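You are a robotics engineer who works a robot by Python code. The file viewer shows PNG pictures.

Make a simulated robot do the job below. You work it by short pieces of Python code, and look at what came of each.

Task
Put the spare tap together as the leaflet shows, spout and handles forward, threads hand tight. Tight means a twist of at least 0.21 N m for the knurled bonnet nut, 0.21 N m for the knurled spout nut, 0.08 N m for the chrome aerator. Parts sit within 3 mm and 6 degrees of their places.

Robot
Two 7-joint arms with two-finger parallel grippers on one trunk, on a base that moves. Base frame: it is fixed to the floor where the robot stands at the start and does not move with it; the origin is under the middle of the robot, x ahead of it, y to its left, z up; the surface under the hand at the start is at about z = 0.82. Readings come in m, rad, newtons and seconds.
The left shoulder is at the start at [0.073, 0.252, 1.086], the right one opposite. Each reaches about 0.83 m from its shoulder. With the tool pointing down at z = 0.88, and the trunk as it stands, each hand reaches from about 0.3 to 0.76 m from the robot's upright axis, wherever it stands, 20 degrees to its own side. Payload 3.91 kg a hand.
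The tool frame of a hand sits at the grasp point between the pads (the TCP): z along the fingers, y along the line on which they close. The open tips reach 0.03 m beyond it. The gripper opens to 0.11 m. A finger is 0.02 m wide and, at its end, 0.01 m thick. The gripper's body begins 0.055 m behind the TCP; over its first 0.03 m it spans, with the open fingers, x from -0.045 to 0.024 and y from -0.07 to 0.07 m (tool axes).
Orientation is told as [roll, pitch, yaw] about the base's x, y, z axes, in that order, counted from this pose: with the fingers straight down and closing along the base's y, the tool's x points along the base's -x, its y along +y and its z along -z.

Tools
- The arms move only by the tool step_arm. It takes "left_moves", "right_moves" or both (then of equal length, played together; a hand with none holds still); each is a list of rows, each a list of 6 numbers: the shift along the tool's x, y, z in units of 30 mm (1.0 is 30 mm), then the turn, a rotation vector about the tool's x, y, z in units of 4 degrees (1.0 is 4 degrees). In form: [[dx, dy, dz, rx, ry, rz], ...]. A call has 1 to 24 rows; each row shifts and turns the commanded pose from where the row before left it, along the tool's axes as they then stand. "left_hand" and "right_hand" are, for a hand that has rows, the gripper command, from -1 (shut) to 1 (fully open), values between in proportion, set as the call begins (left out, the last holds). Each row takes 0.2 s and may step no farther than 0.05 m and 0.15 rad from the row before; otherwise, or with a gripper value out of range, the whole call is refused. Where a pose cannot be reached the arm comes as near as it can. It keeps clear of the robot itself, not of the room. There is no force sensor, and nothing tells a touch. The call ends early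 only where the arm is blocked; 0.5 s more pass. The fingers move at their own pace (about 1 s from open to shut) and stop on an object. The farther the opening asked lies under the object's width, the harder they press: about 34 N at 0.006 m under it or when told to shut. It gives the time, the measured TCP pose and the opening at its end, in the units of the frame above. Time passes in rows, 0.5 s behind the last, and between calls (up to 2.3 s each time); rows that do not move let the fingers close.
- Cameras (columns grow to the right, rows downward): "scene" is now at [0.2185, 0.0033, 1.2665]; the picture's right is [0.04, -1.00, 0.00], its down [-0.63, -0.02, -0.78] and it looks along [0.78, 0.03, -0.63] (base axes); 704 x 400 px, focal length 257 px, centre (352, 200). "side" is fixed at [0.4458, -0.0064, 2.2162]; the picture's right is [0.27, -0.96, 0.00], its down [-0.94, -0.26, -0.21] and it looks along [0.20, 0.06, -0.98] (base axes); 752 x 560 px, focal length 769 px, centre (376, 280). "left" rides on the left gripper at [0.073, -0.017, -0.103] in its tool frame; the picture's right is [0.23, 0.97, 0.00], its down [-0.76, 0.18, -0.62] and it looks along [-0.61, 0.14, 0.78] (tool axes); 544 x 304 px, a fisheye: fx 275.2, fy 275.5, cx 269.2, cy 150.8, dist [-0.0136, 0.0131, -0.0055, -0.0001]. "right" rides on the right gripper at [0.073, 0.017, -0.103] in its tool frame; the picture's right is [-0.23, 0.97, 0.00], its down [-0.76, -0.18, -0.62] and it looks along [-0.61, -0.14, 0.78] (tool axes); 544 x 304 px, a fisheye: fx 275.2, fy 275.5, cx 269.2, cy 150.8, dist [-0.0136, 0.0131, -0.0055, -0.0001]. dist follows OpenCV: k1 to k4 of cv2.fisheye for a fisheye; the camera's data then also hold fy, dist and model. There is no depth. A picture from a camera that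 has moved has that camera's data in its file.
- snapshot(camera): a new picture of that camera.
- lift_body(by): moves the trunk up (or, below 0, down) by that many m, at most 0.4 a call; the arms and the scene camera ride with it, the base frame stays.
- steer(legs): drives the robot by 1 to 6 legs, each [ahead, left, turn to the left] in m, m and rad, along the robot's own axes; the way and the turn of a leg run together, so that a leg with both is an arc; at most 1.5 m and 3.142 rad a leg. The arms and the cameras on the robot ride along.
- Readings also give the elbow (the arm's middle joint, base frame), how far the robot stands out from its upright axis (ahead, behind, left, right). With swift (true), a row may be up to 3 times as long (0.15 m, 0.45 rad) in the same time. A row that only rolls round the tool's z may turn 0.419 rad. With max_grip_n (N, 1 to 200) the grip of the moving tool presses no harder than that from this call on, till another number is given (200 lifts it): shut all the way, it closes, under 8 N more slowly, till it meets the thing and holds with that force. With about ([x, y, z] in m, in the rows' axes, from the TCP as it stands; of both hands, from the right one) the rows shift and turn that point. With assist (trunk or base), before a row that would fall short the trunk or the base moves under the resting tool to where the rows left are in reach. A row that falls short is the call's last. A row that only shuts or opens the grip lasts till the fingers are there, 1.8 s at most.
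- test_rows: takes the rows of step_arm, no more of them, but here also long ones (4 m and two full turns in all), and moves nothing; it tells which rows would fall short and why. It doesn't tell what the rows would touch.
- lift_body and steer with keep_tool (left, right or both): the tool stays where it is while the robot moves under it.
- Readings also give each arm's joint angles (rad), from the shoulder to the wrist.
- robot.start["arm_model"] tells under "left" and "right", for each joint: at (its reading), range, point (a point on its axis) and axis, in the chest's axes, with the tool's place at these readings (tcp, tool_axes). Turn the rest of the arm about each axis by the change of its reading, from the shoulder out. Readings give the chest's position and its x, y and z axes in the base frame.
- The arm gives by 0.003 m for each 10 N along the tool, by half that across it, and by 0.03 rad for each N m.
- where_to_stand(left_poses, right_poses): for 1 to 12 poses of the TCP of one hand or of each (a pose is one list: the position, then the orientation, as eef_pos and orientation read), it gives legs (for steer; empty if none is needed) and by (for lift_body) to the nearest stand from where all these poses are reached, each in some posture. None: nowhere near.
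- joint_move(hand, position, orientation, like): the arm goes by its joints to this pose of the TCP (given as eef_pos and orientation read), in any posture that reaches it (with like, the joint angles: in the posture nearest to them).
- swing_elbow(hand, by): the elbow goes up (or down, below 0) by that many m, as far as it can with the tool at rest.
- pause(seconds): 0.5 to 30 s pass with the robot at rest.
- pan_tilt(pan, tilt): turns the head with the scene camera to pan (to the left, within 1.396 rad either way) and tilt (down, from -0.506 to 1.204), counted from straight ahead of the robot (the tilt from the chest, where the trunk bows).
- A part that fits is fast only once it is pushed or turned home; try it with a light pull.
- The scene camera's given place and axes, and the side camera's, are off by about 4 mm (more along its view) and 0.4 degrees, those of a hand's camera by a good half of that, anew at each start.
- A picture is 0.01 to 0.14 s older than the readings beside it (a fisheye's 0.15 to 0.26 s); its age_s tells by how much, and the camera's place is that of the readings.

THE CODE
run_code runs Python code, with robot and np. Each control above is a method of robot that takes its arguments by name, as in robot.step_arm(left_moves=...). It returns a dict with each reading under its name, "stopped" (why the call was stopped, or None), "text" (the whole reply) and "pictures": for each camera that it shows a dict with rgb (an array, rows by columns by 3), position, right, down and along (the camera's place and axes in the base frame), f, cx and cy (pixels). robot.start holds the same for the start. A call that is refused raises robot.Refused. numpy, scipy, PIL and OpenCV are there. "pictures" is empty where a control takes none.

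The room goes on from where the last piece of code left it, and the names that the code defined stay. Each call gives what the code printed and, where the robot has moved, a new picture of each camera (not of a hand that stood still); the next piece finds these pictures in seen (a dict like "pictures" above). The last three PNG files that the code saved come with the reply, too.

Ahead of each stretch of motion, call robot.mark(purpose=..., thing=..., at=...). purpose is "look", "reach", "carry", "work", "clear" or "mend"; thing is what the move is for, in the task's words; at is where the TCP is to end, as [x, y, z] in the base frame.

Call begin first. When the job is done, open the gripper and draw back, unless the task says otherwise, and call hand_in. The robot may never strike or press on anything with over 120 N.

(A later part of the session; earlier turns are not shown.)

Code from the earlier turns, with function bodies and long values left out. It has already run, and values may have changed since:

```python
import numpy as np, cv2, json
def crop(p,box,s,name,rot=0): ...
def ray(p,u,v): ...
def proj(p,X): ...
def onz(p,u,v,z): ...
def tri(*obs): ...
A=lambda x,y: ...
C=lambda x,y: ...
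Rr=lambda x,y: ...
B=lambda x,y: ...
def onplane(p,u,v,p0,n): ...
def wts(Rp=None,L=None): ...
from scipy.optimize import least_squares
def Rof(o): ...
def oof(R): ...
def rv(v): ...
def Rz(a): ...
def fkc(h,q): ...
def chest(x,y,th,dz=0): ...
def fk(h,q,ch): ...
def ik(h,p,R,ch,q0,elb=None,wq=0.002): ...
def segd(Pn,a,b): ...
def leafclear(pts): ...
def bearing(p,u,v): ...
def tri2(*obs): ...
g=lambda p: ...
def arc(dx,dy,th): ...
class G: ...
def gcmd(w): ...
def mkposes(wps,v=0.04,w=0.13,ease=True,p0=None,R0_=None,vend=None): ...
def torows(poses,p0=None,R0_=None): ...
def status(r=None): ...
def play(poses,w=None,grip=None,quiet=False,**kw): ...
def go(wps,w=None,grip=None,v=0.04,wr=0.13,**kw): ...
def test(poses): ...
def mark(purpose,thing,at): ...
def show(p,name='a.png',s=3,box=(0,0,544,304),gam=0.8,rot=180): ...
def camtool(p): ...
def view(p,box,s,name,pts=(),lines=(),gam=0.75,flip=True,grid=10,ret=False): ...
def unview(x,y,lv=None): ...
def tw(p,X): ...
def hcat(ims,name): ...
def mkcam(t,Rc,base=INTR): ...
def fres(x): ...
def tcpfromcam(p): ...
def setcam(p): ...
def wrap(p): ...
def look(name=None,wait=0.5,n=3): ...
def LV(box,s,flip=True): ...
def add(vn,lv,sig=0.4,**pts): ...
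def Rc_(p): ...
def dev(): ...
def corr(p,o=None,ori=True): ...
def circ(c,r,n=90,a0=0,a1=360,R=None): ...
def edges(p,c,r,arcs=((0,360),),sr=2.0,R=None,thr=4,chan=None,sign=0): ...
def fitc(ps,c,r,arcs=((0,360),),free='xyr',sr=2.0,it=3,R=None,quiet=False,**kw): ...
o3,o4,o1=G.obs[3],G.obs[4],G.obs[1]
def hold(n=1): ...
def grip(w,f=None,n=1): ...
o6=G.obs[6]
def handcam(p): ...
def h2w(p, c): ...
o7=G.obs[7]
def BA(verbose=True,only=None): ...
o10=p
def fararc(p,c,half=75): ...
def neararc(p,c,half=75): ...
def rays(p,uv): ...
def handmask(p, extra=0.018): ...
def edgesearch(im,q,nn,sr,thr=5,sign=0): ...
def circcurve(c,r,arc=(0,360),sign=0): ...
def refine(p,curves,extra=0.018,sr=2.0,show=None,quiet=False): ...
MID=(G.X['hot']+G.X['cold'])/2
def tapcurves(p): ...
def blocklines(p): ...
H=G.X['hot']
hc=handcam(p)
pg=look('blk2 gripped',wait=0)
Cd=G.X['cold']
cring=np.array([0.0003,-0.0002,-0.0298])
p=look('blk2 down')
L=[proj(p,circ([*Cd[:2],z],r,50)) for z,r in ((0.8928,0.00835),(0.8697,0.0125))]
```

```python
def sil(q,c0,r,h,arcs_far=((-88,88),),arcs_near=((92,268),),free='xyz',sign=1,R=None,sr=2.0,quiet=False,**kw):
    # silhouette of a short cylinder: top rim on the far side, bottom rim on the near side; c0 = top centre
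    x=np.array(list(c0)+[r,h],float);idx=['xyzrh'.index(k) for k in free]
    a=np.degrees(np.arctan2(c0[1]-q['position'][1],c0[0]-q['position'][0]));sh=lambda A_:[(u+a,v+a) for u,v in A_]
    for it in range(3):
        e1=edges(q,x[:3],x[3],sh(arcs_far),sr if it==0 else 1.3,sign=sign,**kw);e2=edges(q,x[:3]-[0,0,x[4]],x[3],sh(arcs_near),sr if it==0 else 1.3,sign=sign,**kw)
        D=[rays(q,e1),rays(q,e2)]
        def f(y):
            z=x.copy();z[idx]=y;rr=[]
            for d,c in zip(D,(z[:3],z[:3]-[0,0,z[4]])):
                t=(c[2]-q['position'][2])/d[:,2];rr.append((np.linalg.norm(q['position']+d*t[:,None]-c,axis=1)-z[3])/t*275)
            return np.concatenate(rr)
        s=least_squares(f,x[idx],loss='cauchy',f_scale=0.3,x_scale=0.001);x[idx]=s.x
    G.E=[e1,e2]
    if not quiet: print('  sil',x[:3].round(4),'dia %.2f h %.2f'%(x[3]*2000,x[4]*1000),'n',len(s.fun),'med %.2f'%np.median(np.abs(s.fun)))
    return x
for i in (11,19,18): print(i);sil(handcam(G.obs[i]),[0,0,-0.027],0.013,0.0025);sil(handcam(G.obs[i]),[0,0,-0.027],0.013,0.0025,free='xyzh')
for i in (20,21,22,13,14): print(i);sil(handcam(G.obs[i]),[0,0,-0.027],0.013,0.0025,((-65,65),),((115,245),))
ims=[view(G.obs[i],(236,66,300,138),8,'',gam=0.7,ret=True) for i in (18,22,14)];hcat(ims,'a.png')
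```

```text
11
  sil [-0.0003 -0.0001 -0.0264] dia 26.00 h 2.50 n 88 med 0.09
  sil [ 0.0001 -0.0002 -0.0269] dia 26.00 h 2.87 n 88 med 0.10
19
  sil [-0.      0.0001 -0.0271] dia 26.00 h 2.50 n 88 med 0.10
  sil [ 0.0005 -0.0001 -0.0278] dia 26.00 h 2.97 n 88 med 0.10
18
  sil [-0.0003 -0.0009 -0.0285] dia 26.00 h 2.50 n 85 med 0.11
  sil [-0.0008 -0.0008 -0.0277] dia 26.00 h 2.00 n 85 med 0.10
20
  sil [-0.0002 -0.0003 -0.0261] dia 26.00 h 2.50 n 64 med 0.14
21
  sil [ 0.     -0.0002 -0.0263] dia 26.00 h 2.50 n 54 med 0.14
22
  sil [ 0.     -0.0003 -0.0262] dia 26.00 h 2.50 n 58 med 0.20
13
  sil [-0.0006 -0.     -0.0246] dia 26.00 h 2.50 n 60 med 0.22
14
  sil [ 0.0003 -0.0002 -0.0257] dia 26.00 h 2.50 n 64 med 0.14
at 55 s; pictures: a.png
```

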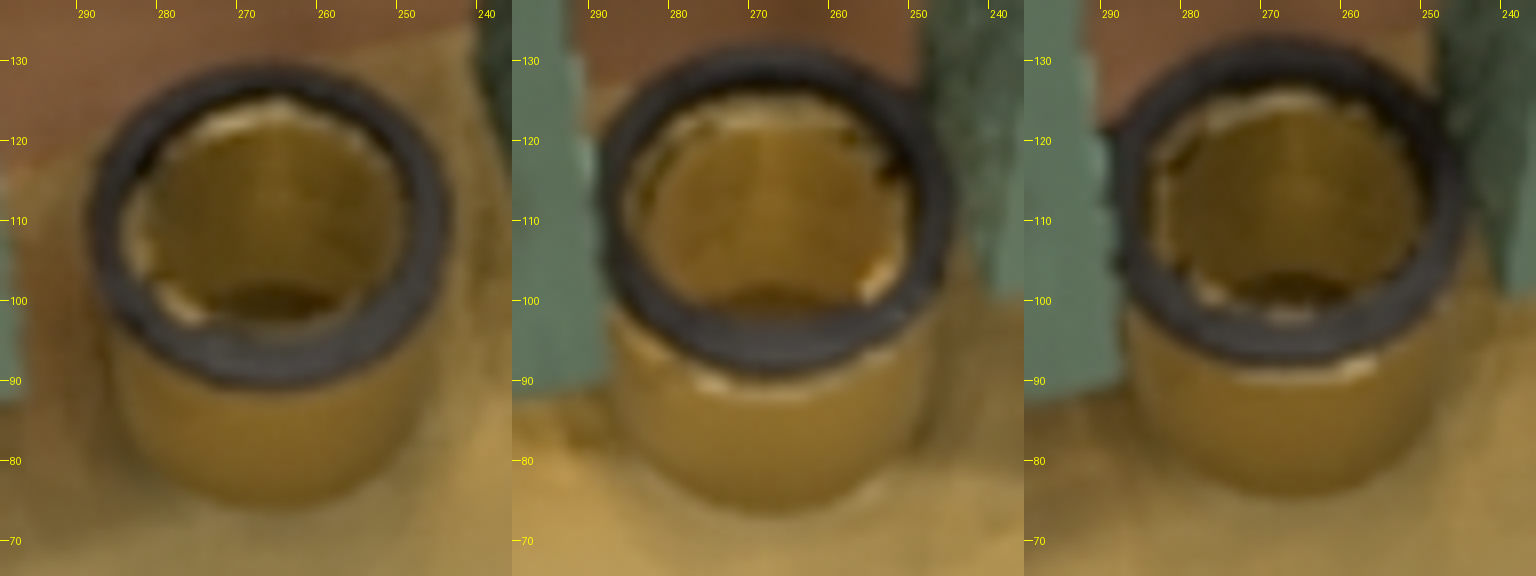

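```python
cring=np.array([0.0,-0.00025,-0.0288])
go([(G.p+[-0.0010,-0.0004,0],None)])
p=look('blk2 centred');refine(p,tapcurves(p),extra=0.014);print(h2w(p,cring),Cd)
fitc(p,[Cd[0],Cd[1],0.8697],0.0125,((110,250),),free='xy')
L=[proj(p,circ([*Cd[:2],z],r,50)) for z,r in ((0.8928,0.00835),(0.8697,0.0125))]
view(p,(230,60,310,140),12,'a.png',lines=L,gam=0.7)
```

```text
t 55.0 pos [0.7713 0.1328 0.9233] ori [0.001, -0.002, 0.002] w 0.0255 | err mm [ 1.5 -1.3  2.4] mrad [ 1. -2.  2.] 
   q [1.63, 1.415, -0.949, 1.529, -1.651, 1.719, -1.815] elb [0.6688, -0.1564, 1.0705] chest [0.0911, -0.0571, 1.0997] 
obs 23 blk2 centred tcp [0.7701 0.1344 0.9216] ori [-0.0017 -0.0025  0.0021] dev mm [0.3 0.2 0.7] w 0.0255
  refine [ 0.9 -0.2 -0.3 -1.   1.2  0.5] n 106 med 0.12 bias [(0, 35, 0.0), (1, 23, 0.23), (2, 28, -0.02), (4, 20, -0.35)]
[0.771  0.1339 0.8925] [0.7706 0.1334 0.8927]
  circle [0.771  0.1344 0.8697] dia 25.00 n 33 med 0.15
at 55 s; pictures: scene, side, a.png
```

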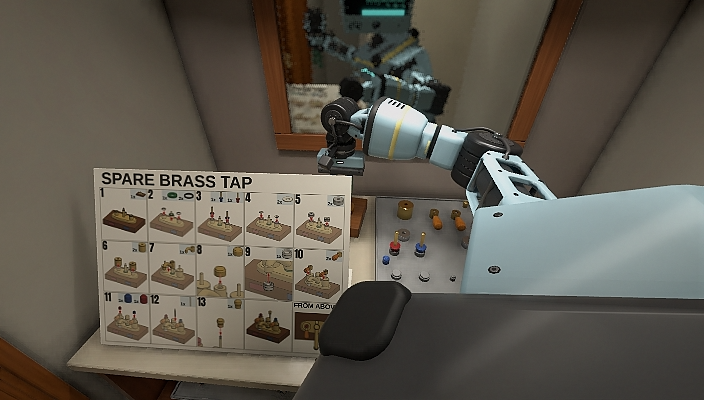

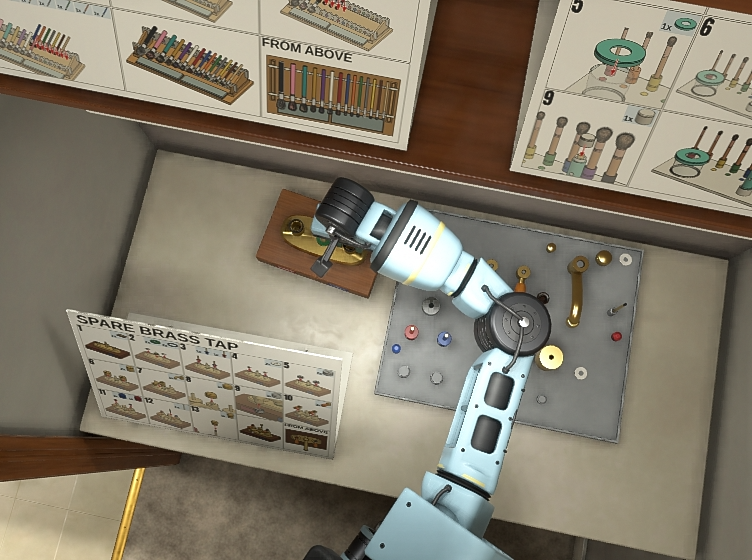

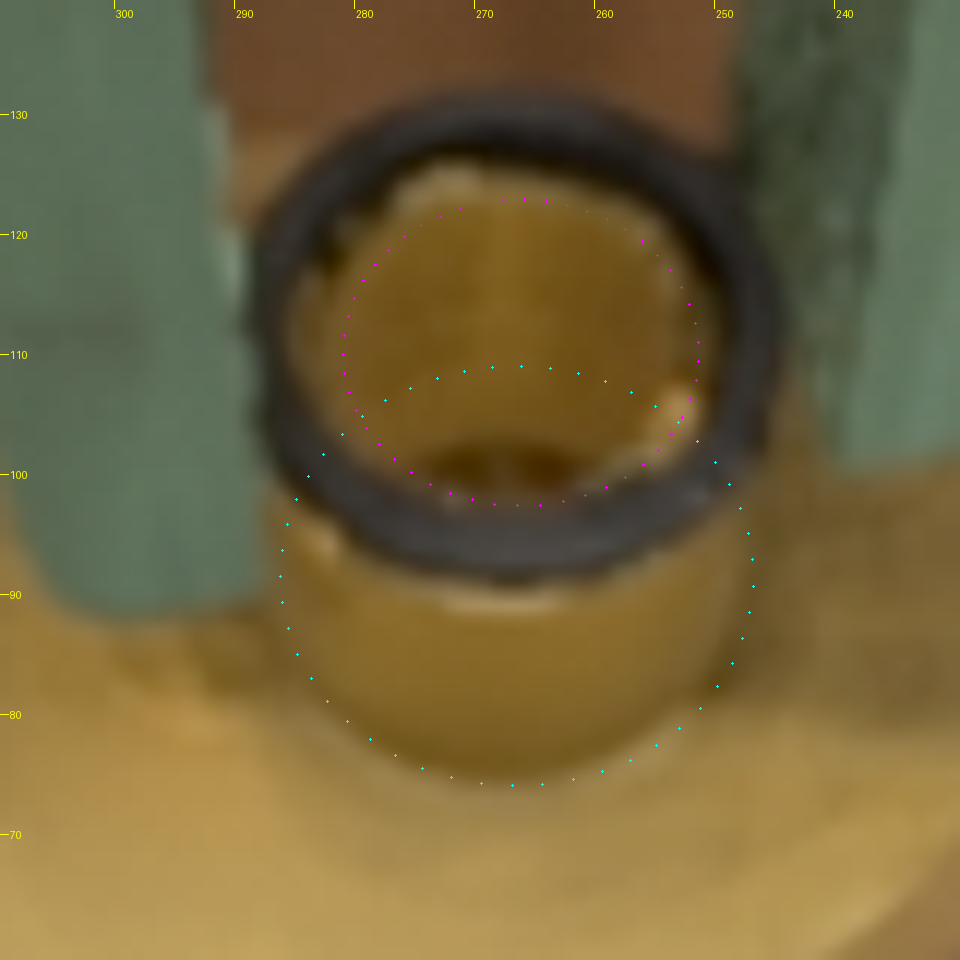

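```python
go([(G.p+[-0.0002,0,-0.0012],None)])
mark('clear','black O-ring',[Cd[0],Cd[1],0.921])
grip(0.036)
p=look('blk2 released');refine(p,tapcurves(p),extra=0.014)
x=sil(p,[Cd[0],Cd[1],0.8935],0.013,0.0025);sil(p,[Cd[0],Cd[1],0.8935],0.013,0.0025,free='xyzh')
L=[proj(p,circ([*Cd[:2],z],r,50)) for z,r in ((0.8928,0.00835),(0.8697,0.0125),(0.8935,0.013))]
view(p,(230,60,310,140),12,'a.png',lines=L,gam=0.7)
```

```text
t 55.8 pos [0.7713 0.1327 0.9233] ori [0.001, -0.005, 0.002] w 0.0255 | err mm [ 1.7 -1.4  3.6] mrad [ 1. -5.  2.] 
   q [1.628, 1.415, -0.949, 1.529, -1.651, 1.717, -1.815] elb [0.6688, -0.1564, 1.0705] chest [0.0907, -0.0573, 1.0998] 
t 56.4 pos [0.7687 0.1338 0.9216] ori [0.001, -0.005, 0.002] w 0.0364 | err mm [-0.9 -0.3  1.9] mrad [ 1. -5.  2.] 
   q [1.623, 1.419, -0.951, 1.536, -1.649, 1.71, -1.81] elb [0.6675, -0.1595, 1.0681] chest [0.091, -0.057, 1.0997] 
obs 24 blk2 released tcp [0.769  0.1345 0.9191] ori [ 0.0018 -0.0033  0.0007] dev mm [-0.6  0.4 -0.6] w 0.0364
  refine [ 0.7 -0.9 -0.1 -1.   1.   0.7] n 102 med 0.13 bias [(0, 36, 0.02), (1, 25, 0.13), (2, 25, -0.07), (4, 16, -0.65)]
  sil [0.7709 0.1337 0.8928] dia 26.00 h 2.50 n 86 med 0.13
  sil [0.7714 0.1336 0.8921] dia 26.00 h 2.93 n 86 med 0.12
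at 57 s; pictures: scene, right, side, a.png
```

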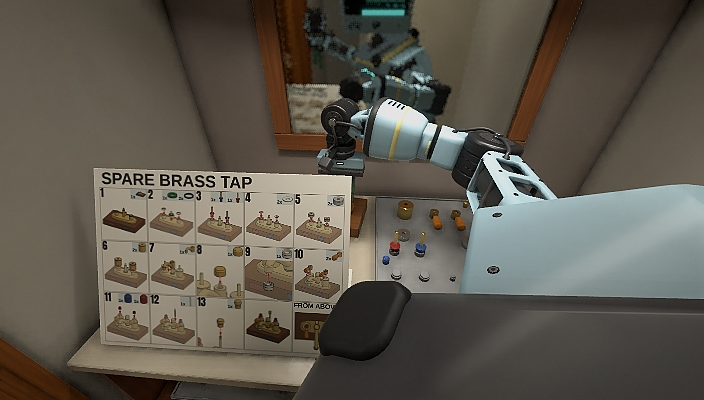

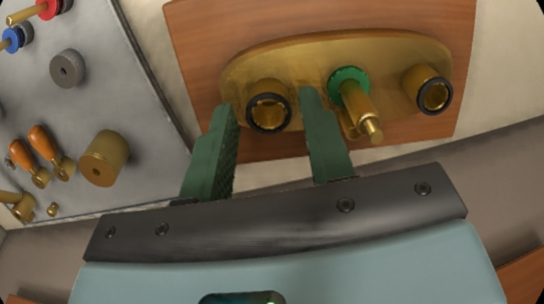

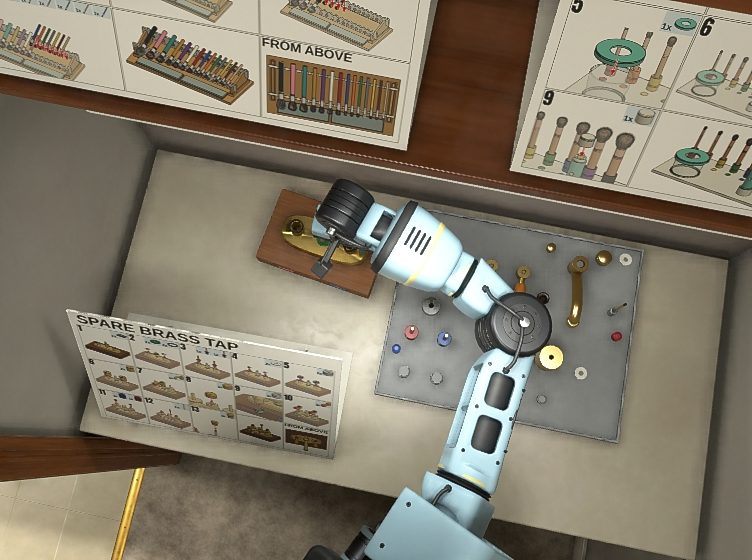

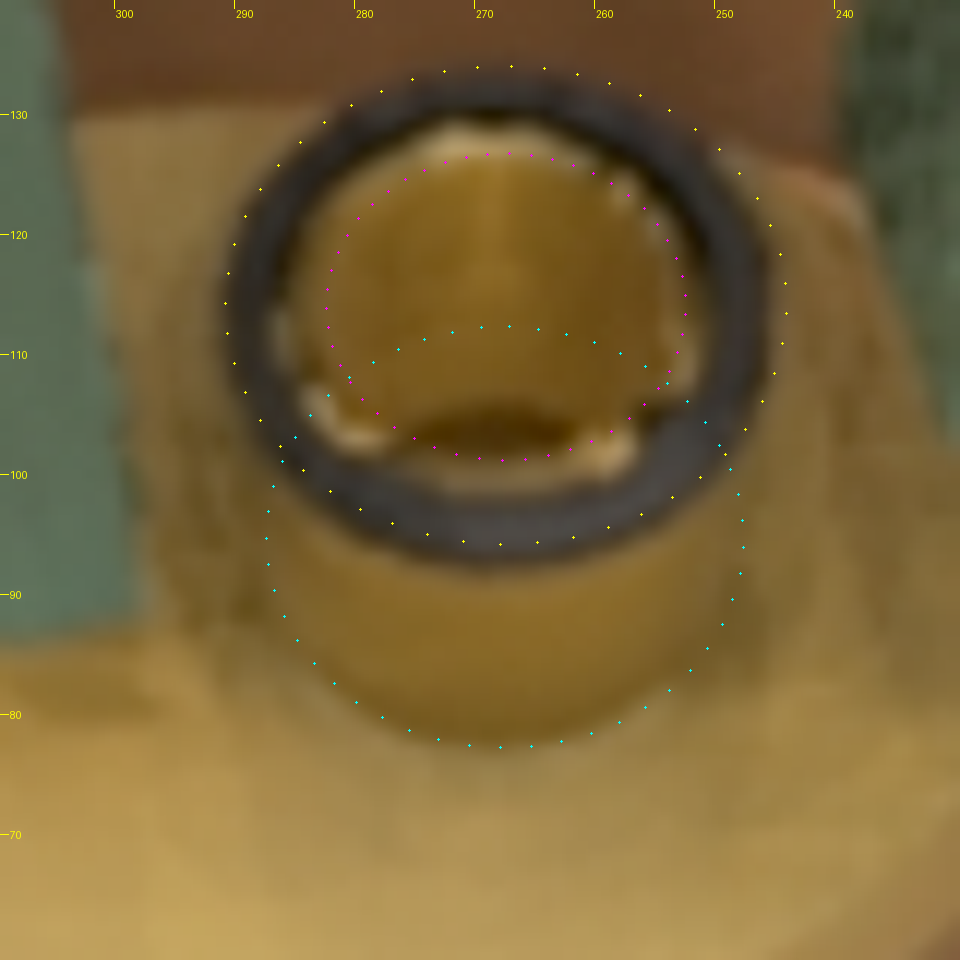

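```python
G.tap['cold']=False
def tapcurves(p):
    cs=blocklines(p)
    for k in('hot','cold'):
        if G.tap.get(k): cs.append(circcurve(G.X[k],0.00835,sign=1))
        if G.tap.get(k+'ring'): cs.append(circcurve([*G.X[k][:2],0.8933],0.013,fararc(p,G.X[k],85)[0],sign=-1*0))
        if G.tap.get(k+'base',True): cs.append(circcurve([*G.X[k][:2],0.8697],0.0125,neararc(p,G.X[k],60)[0]))
    if G.tap.get('green'): cs.append(circcurve([MID[0],MID[1],0.8699],0.0139,neararc(p,MID,80)[0]))
    return cs
G.tap.update(hotring=True,coldring=True)
RS=G.X['redstem'];BS=G.X['bluestem']
ps=[o3,o4,o6,o7]
cf,rf=fitc(ps,[RS[0],RS[1],0.849],0.013,((0,360),),'xyzr',chan=(1,-1,0),sr=3)
ps=[o3,o6,o7]
cfb,rfb=fitc(ps,[BS[0],BS[1],0.849],0.013,((0,360),),'xyzr',chan=(-1,0,1),sr=3)
def wire(p,c,prof,n=40): return [proj(p,circ([c[0],c[1],z],r,n)) for z,r in prof]
prof=[(0.8495,0.013),(0.8465,0.013),(0.836,0.008),(0.836,0.0122),(0.8262,0.0122),(0.8905,0.0037)]
a=view(o4,(415,95,505,200),9,'',lines=wire(o4,cf,prof),ret=True,gam=0.6);b=view(o10,(265,140,325,195),12,'',lines=wire(o10,cf,prof),ret=True,gam=0.6);hcat([a,b],'a.png')
a=view(o4,(415,95,505,200),9,'',ret=True,gam=0.6);b=view(o10,(265,140,325,195),12,'',ret=True,gam=0.6);hcat([a,b],'b.png')
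```

```text
circle [ 0.6547 -0.0118  0.8498] dia 24.74 n 342 med 0.19
  circle [ 0.6587 -0.0716  0.8499] dia 24.58 n 216 med 0.19
at 57 s; pictures: a.png, b.png
```

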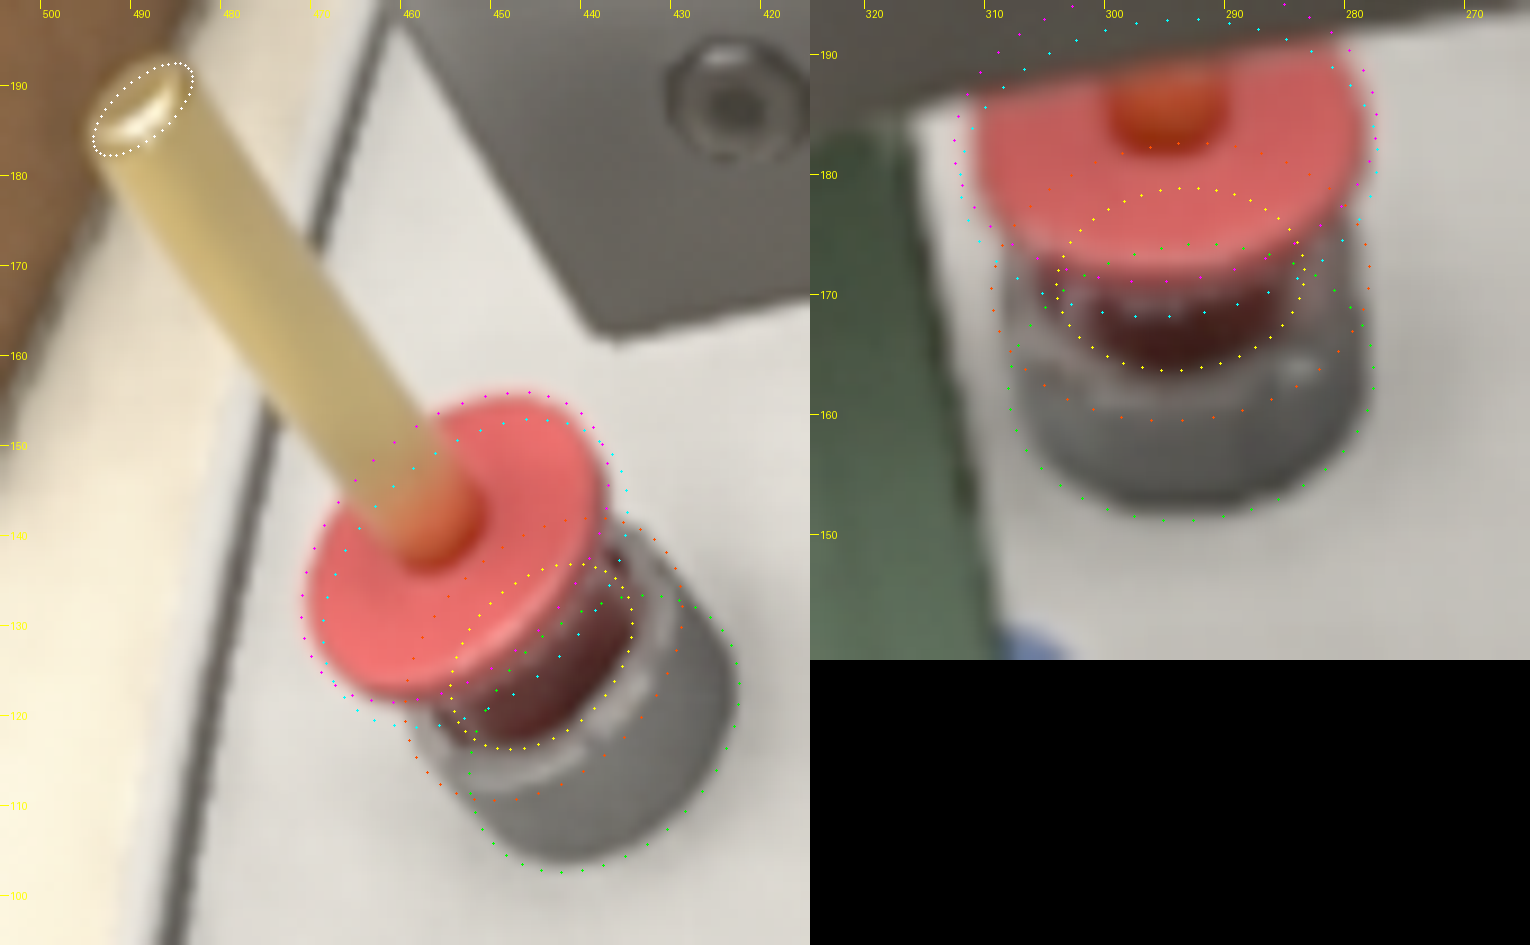

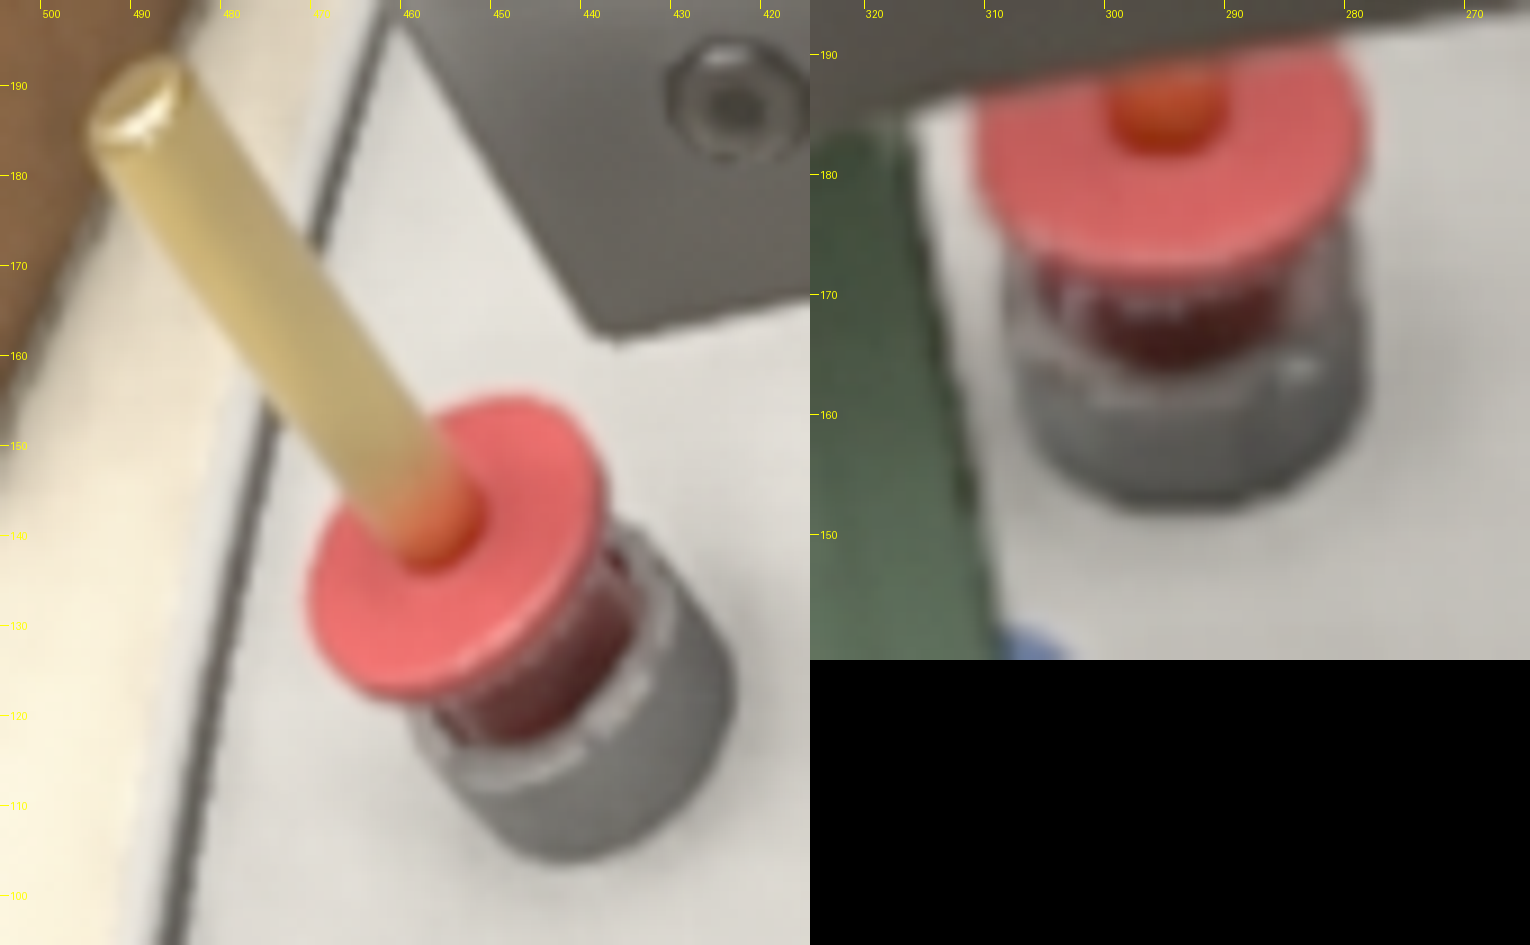

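```python
mark('reach','red cartridge',[0.6547,-0.0118,0.883])
go([(G.p+[0,0,0.025],None),([0.75,0.105,0.97],[0,0,0]),([0.672,0.005,0.96],None),([0.6547,-0.0118,0.928],None),([0.6547,-0.0118,0.8828],[0,0,0])],w=0.028)
p=look('red low')
hc=handcam(p)
c,r_=fitc(hc,[0,0,0.8502-p['t'][2]],0.0124,((0,360),),sr=4,chan=(1,-1,0))
view(p,(190,50,350,190),8,'a.png',gam=0.6,lines=G.E)
```

```text
t 59.3 pos [ 0.6544 -0.0112  0.8858] ori [0.002, 0.002, 0.002] w 0.0295 | err mm [-0.3  0.6  3. ] mrad [2. 2. 2.] 
   q [1.646, 1.984, -1.283, 2.225, -1.508, 1.349, -1.639] elb [0.6089, -0.3078, 1.1392] chest [0.0923, -0.0564, 1.0958] 
obs 25 red low tcp [ 0.6547 -0.0113  0.8833] ori [0.0006 0.0024 0.0019] dev mm [-0.   0.5  0.5] w 0.0295
  circle [-0.0014 -0.0001 -0.0331] dia 24.83 n 79 med 0.32
at 60 s; pictures: scene, right, side, a.png
```

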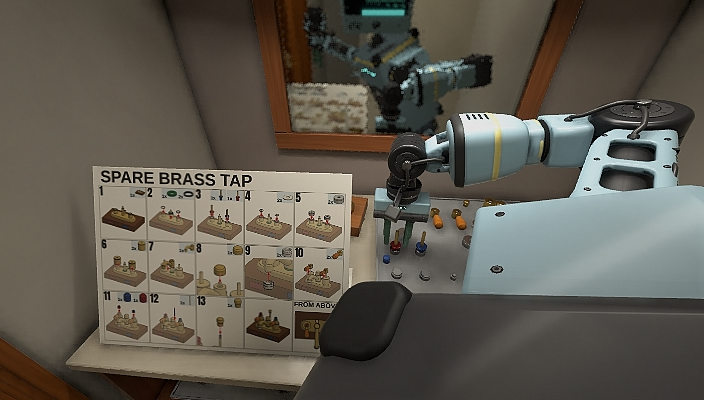

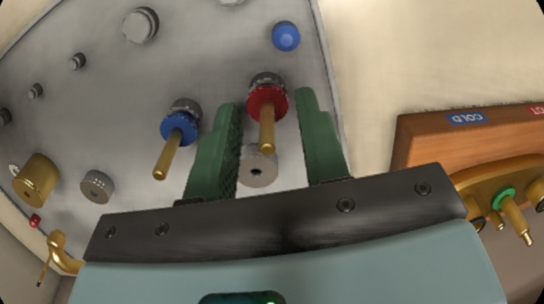

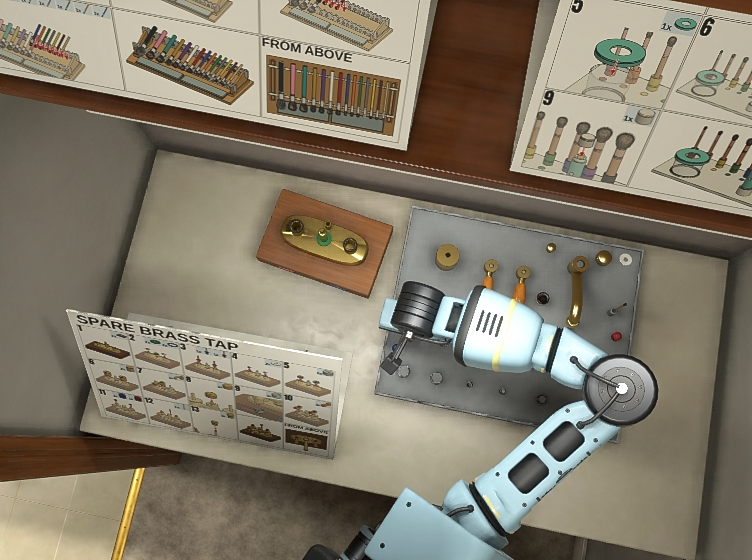

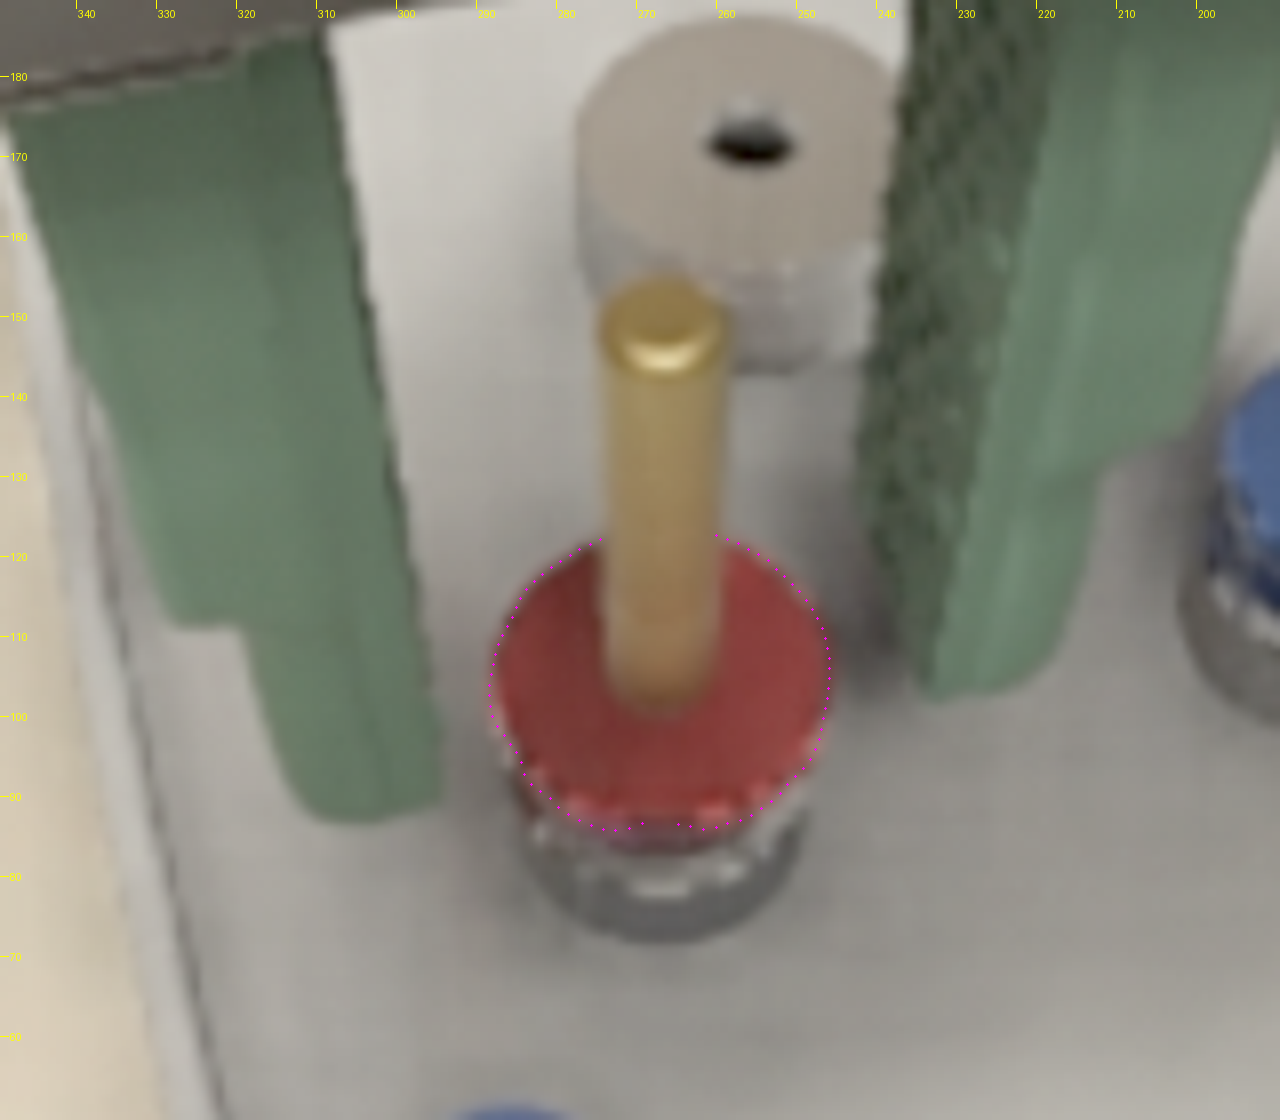

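```python
grip(0,20)
pg=look('red gripped',wait=0)
mark('carry','red cartridge',[H[0],H[1],0.93])
go([(G.p+[0,0,0.016],None),([0.656,-0.011,0.93],[0,0,0]),([0.70,0.06,0.985],None),([0.765,0.21,1.0],None),([H[0]-0.0003,H[1]+0.001,0.98],None),([H[0]-0.0003,H[1]+0.001,0.9545],[0,0,0])])
p=look('red over hot');refine(p,tapcurves(p),extra=np.vstack([circ([0,0,-0.033],0.014,20),circ([0,0,-0.057],0.009,20)]))
a=view(pg,(230,55,310,160),9,'',gam=0.6,ret=True)
b=view(p,(230,55,310,160),9,'',gam=0.6,ret=True,lines=wire(p,H,[(0.8933,0.013),(0.8697,0.0125)]));hcat([a,b],'a.png')
```

```text
t 61.0 pos [ 0.6545 -0.0113  0.8859] ori [0.002, 0.002, 0.002] w 0.0069 | err mm [-0.2  0.5  3.1] mrad [2. 2. 2.] 
   q [1.646, 1.984, -1.283, 2.225, -1.508, 1.349, -1.639] elb [0.6089, -0.3078, 1.1392] chest [0.0923, -0.0564, 1.0958] 
obs 26 red gripped tcp [ 0.6547 -0.0113  0.8833] ori [0.0006 0.0023 0.0018] dev mm [-0.   0.5  0.5] w 0.0069
t 63.6 pos [0.777  0.2359 0.956 ] ori [0.002, 0.002, 0.002] w 0.0069 | err mm [-0.4 -0.9  1.5] mrad [2. 2. 2.] 
   q [1.915, 1.07, -1.049, 1.14, -1.805, 1.85, -1.887] elb [0.6579, -0.0386, 1.0671] chest [0.0919, -0.0569, 1.0976] 
obs 27 red over hot tcp [0.7781 0.2366 0.9558] ori [0.0026 0.0028 0.0015] dev mm [ 0.7 -0.2  1.3] w 0.0069
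  refine [ 0.4 -1.5 -1.8  0.7  1.1  1.4] n 152 med 0.21 bias [(0, 33, 0.18), (1, 19, 0.21), (2, 40, 0.2), (3, 1, -0.2), (4, 11, 0.08), (5, 21, 0.24), (6, 13, -0.27), (7, 14, -0.18)]
at 64 s; pictures: scene, right, side, a.png
```

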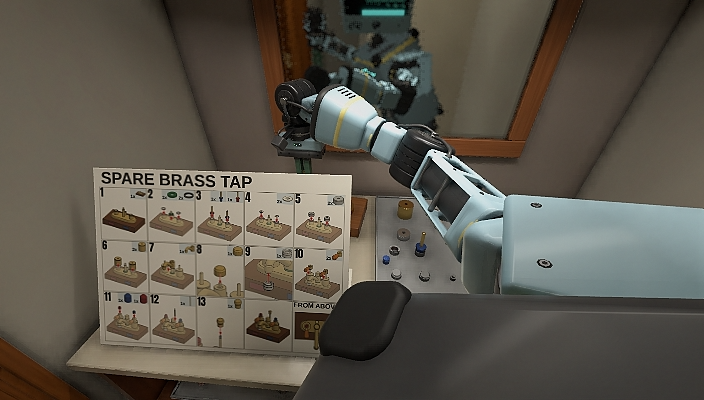

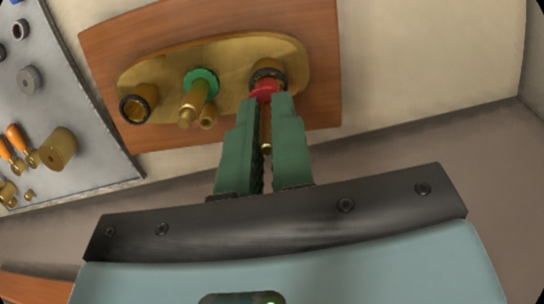

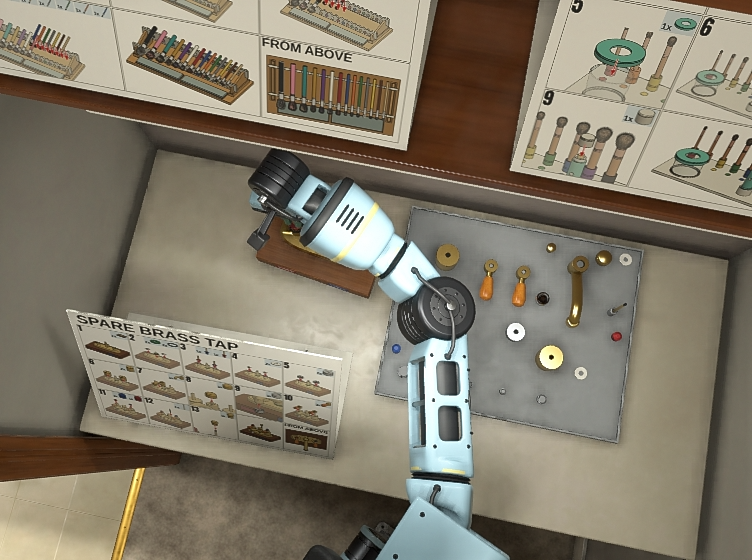

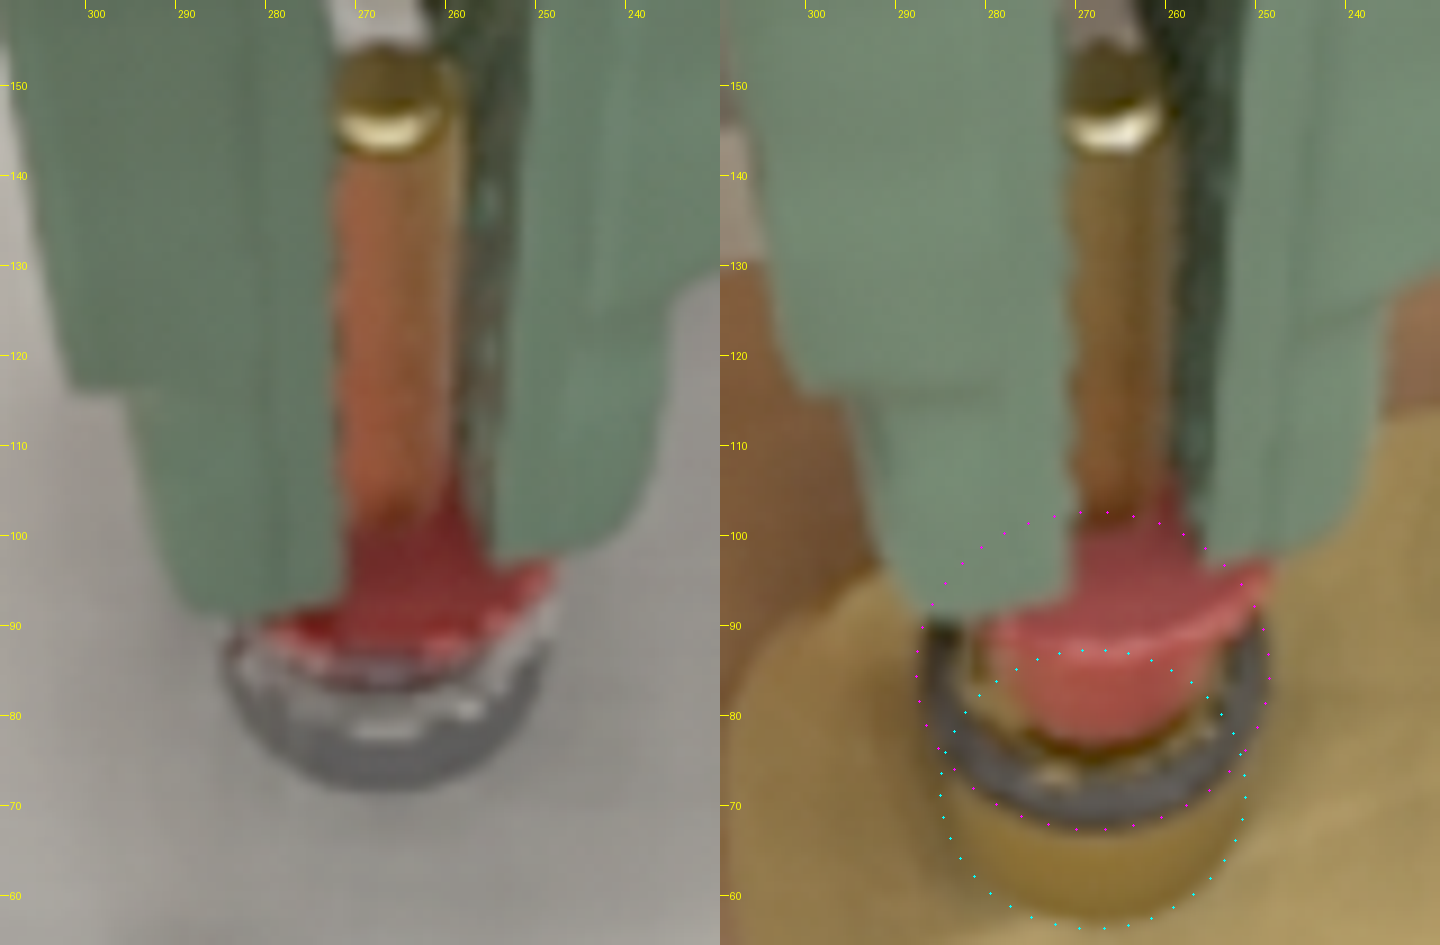

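```python
h25=handcam(G.obs[25]);hc=handcam(p)
cfl,_=fitc(h25,[-0.001,0,-0.0331],0.0125,((-110,-22),(22,110)),free='xy',chan=(1,-1,0))
cst,_=fitc(h25,[-0.001,0,0.0074],0.0037,((0,360),),free='xyr')
print(onz(h25,266.7,150.2,0.0074))
cb,rb=fitc(hc,[-0.001,0,-0.055],0.0079,((115,245),),free='yz',sr=3,chan=(1,-1,0))
cb2,rb2=fitc(hc,[-0.001,0,-0.055],0.0079,((115,245),),free='yzr',sr=3,chan=(1,-1,0))
print('body bottom',h2w(p,cb),H)
sil(p,[H[0],H[1],0.8933],0.013,0.0025,(),((100,260),),free='xy')
```

```text
circle [-0.0015 -0.0002 -0.0331] dia 25.00 n 39 med 0.28
  circle [-0.001   0.0001  0.0074] dia 6.70 n 83 med 0.23
[-0.0004 -0.0001  0.0074]
  circle [-0.001  -0.     -0.0553] dia 15.80 n 32 med 0.14
  circle [-0.001  -0.     -0.0553] dia 15.77 n 32 med 0.14
body bottom [0.7774 0.2353 0.8987] [0.7777 0.2358 0.8928]
  sil [0.7782 0.2357 0.8933] dia 26.00 h 2.50 n 37 med 0.12
at 64 s; pictures: none, as the robot has not moved
```

```python
EXC=np.vstack([circ([0,0,-0.033],0.014,20),circ([0,0,-0.057],0.009,20)])
go([(G.p+[0.0003,0.0005,-0.003],None),(G.p+[0.0003,0.0005,-0.011],None)],v=0.003)
p=look('red entering');refine(p,tapcurves(p),extra=EXC);print(h2w(p,cb),p['tr'])
view(p,(230,55,310,160),9,'a.png',gam=0.6,lines=wire(p,H,[(0.8933,0.013),(0.8697,0.0125)]))
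```

```text
t 65.7 pos [0.7776 0.2353 0.945 ] ori [0.002, 0.002, 0.002] w 0.0069 | err mm [-0.1 -2.   1.5] mrad [2. 2. 2.] 
   q [1.892, 1.073, -1.052, 1.143, -1.803, 1.826, -1.885] elb [0.6602, -0.0431, 1.0625] chest [0.092, -0.0569, 1.0976] 
obs 28 red entering tcp [0.779  0.236  0.9431] ori [0.0008 0.003  0.0026] dev mm [ 1.3 -1.3 -0.4] w 0.0069
  refine [-0.1 -0.3 -0.2  1.6  1.4  0.9] n 152 med 0.19 bias [(0, 34, -0.02), (1, 18, 0.22), (2, 40, 0.14), (4, 12, 0.02), (5, 21, 0.28), (6, 12, -0.11), (7, 15, -0.12)]
[0.7776 0.2357 0.8876] [0.7789 0.2356 0.9428]
at 66 s; pictures: scene, right, side, a.png
```

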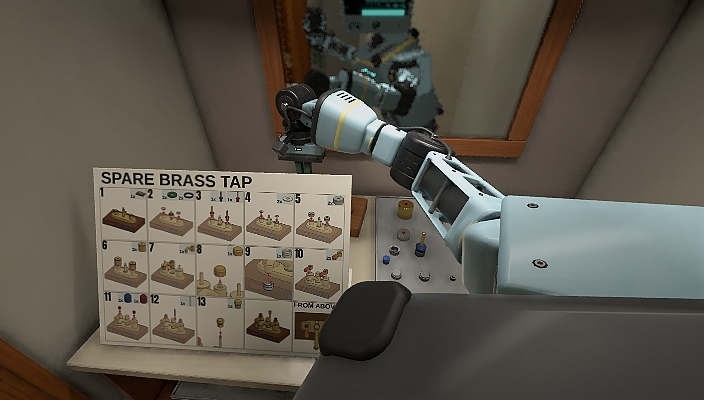

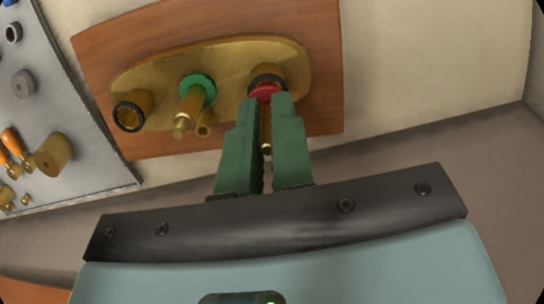

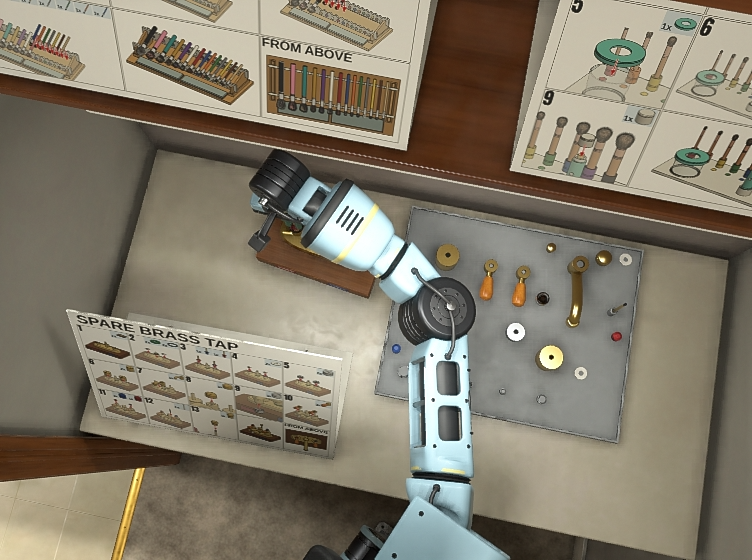

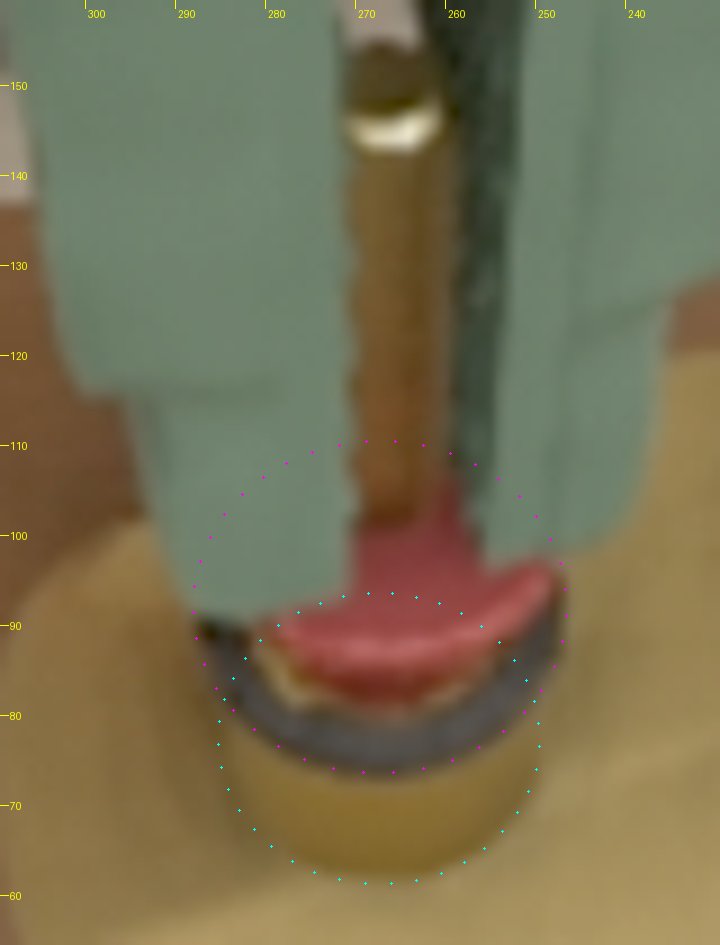

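```python
mark('work','red cartridge',[H[0],H[1],0.929])
go([(G.p+[0,0,-0.018],None)],v=0.005)
p=look('red home');refine(p,tapcurves(p),extra=EXC);print(h2w(p,cb),p['tr'])
view(p,(230,55,310,160),9,'a.png',gam=0.6,lines=wire(p,H,[(0.8933,0.013),(0.8697,0.0125)]))
```

```text
t 67.5 pos [0.778  0.2356 0.9322] ori [0.005, 0.003, 0.002] w 0.0069 | err mm [ 0.3 -1.7  6.7] mrad [5. 3. 2.] 
   q [1.864, 1.077, -1.052, 1.147, -1.799, 1.796, -1.885] elb [0.6585, -0.0418, 1.0576] chest [0.0904, -0.057, 1.0981] 
obs 29 red home tcp [0.7784 0.2367 0.9314] ori [0.0049 0.0026 0.0011] dev mm [ 0.7 -0.6  5.9] w 0.0069
  refine [ 0.5 -1.2 -0.7  1.1  1.4  1.6] n 152 med 0.2 bias [(0, 34, 0.05), (1, 18, 0.23), (2, 40, 0.18), (4, 12, -0.04), (5, 21, 0.19), (6, 11, -0.17), (7, 16, -0.1)]
[0.7777 0.2357 0.8755] [0.779  0.2354 0.9307]
at 68 s; pictures: scene, right, side, a.png
```

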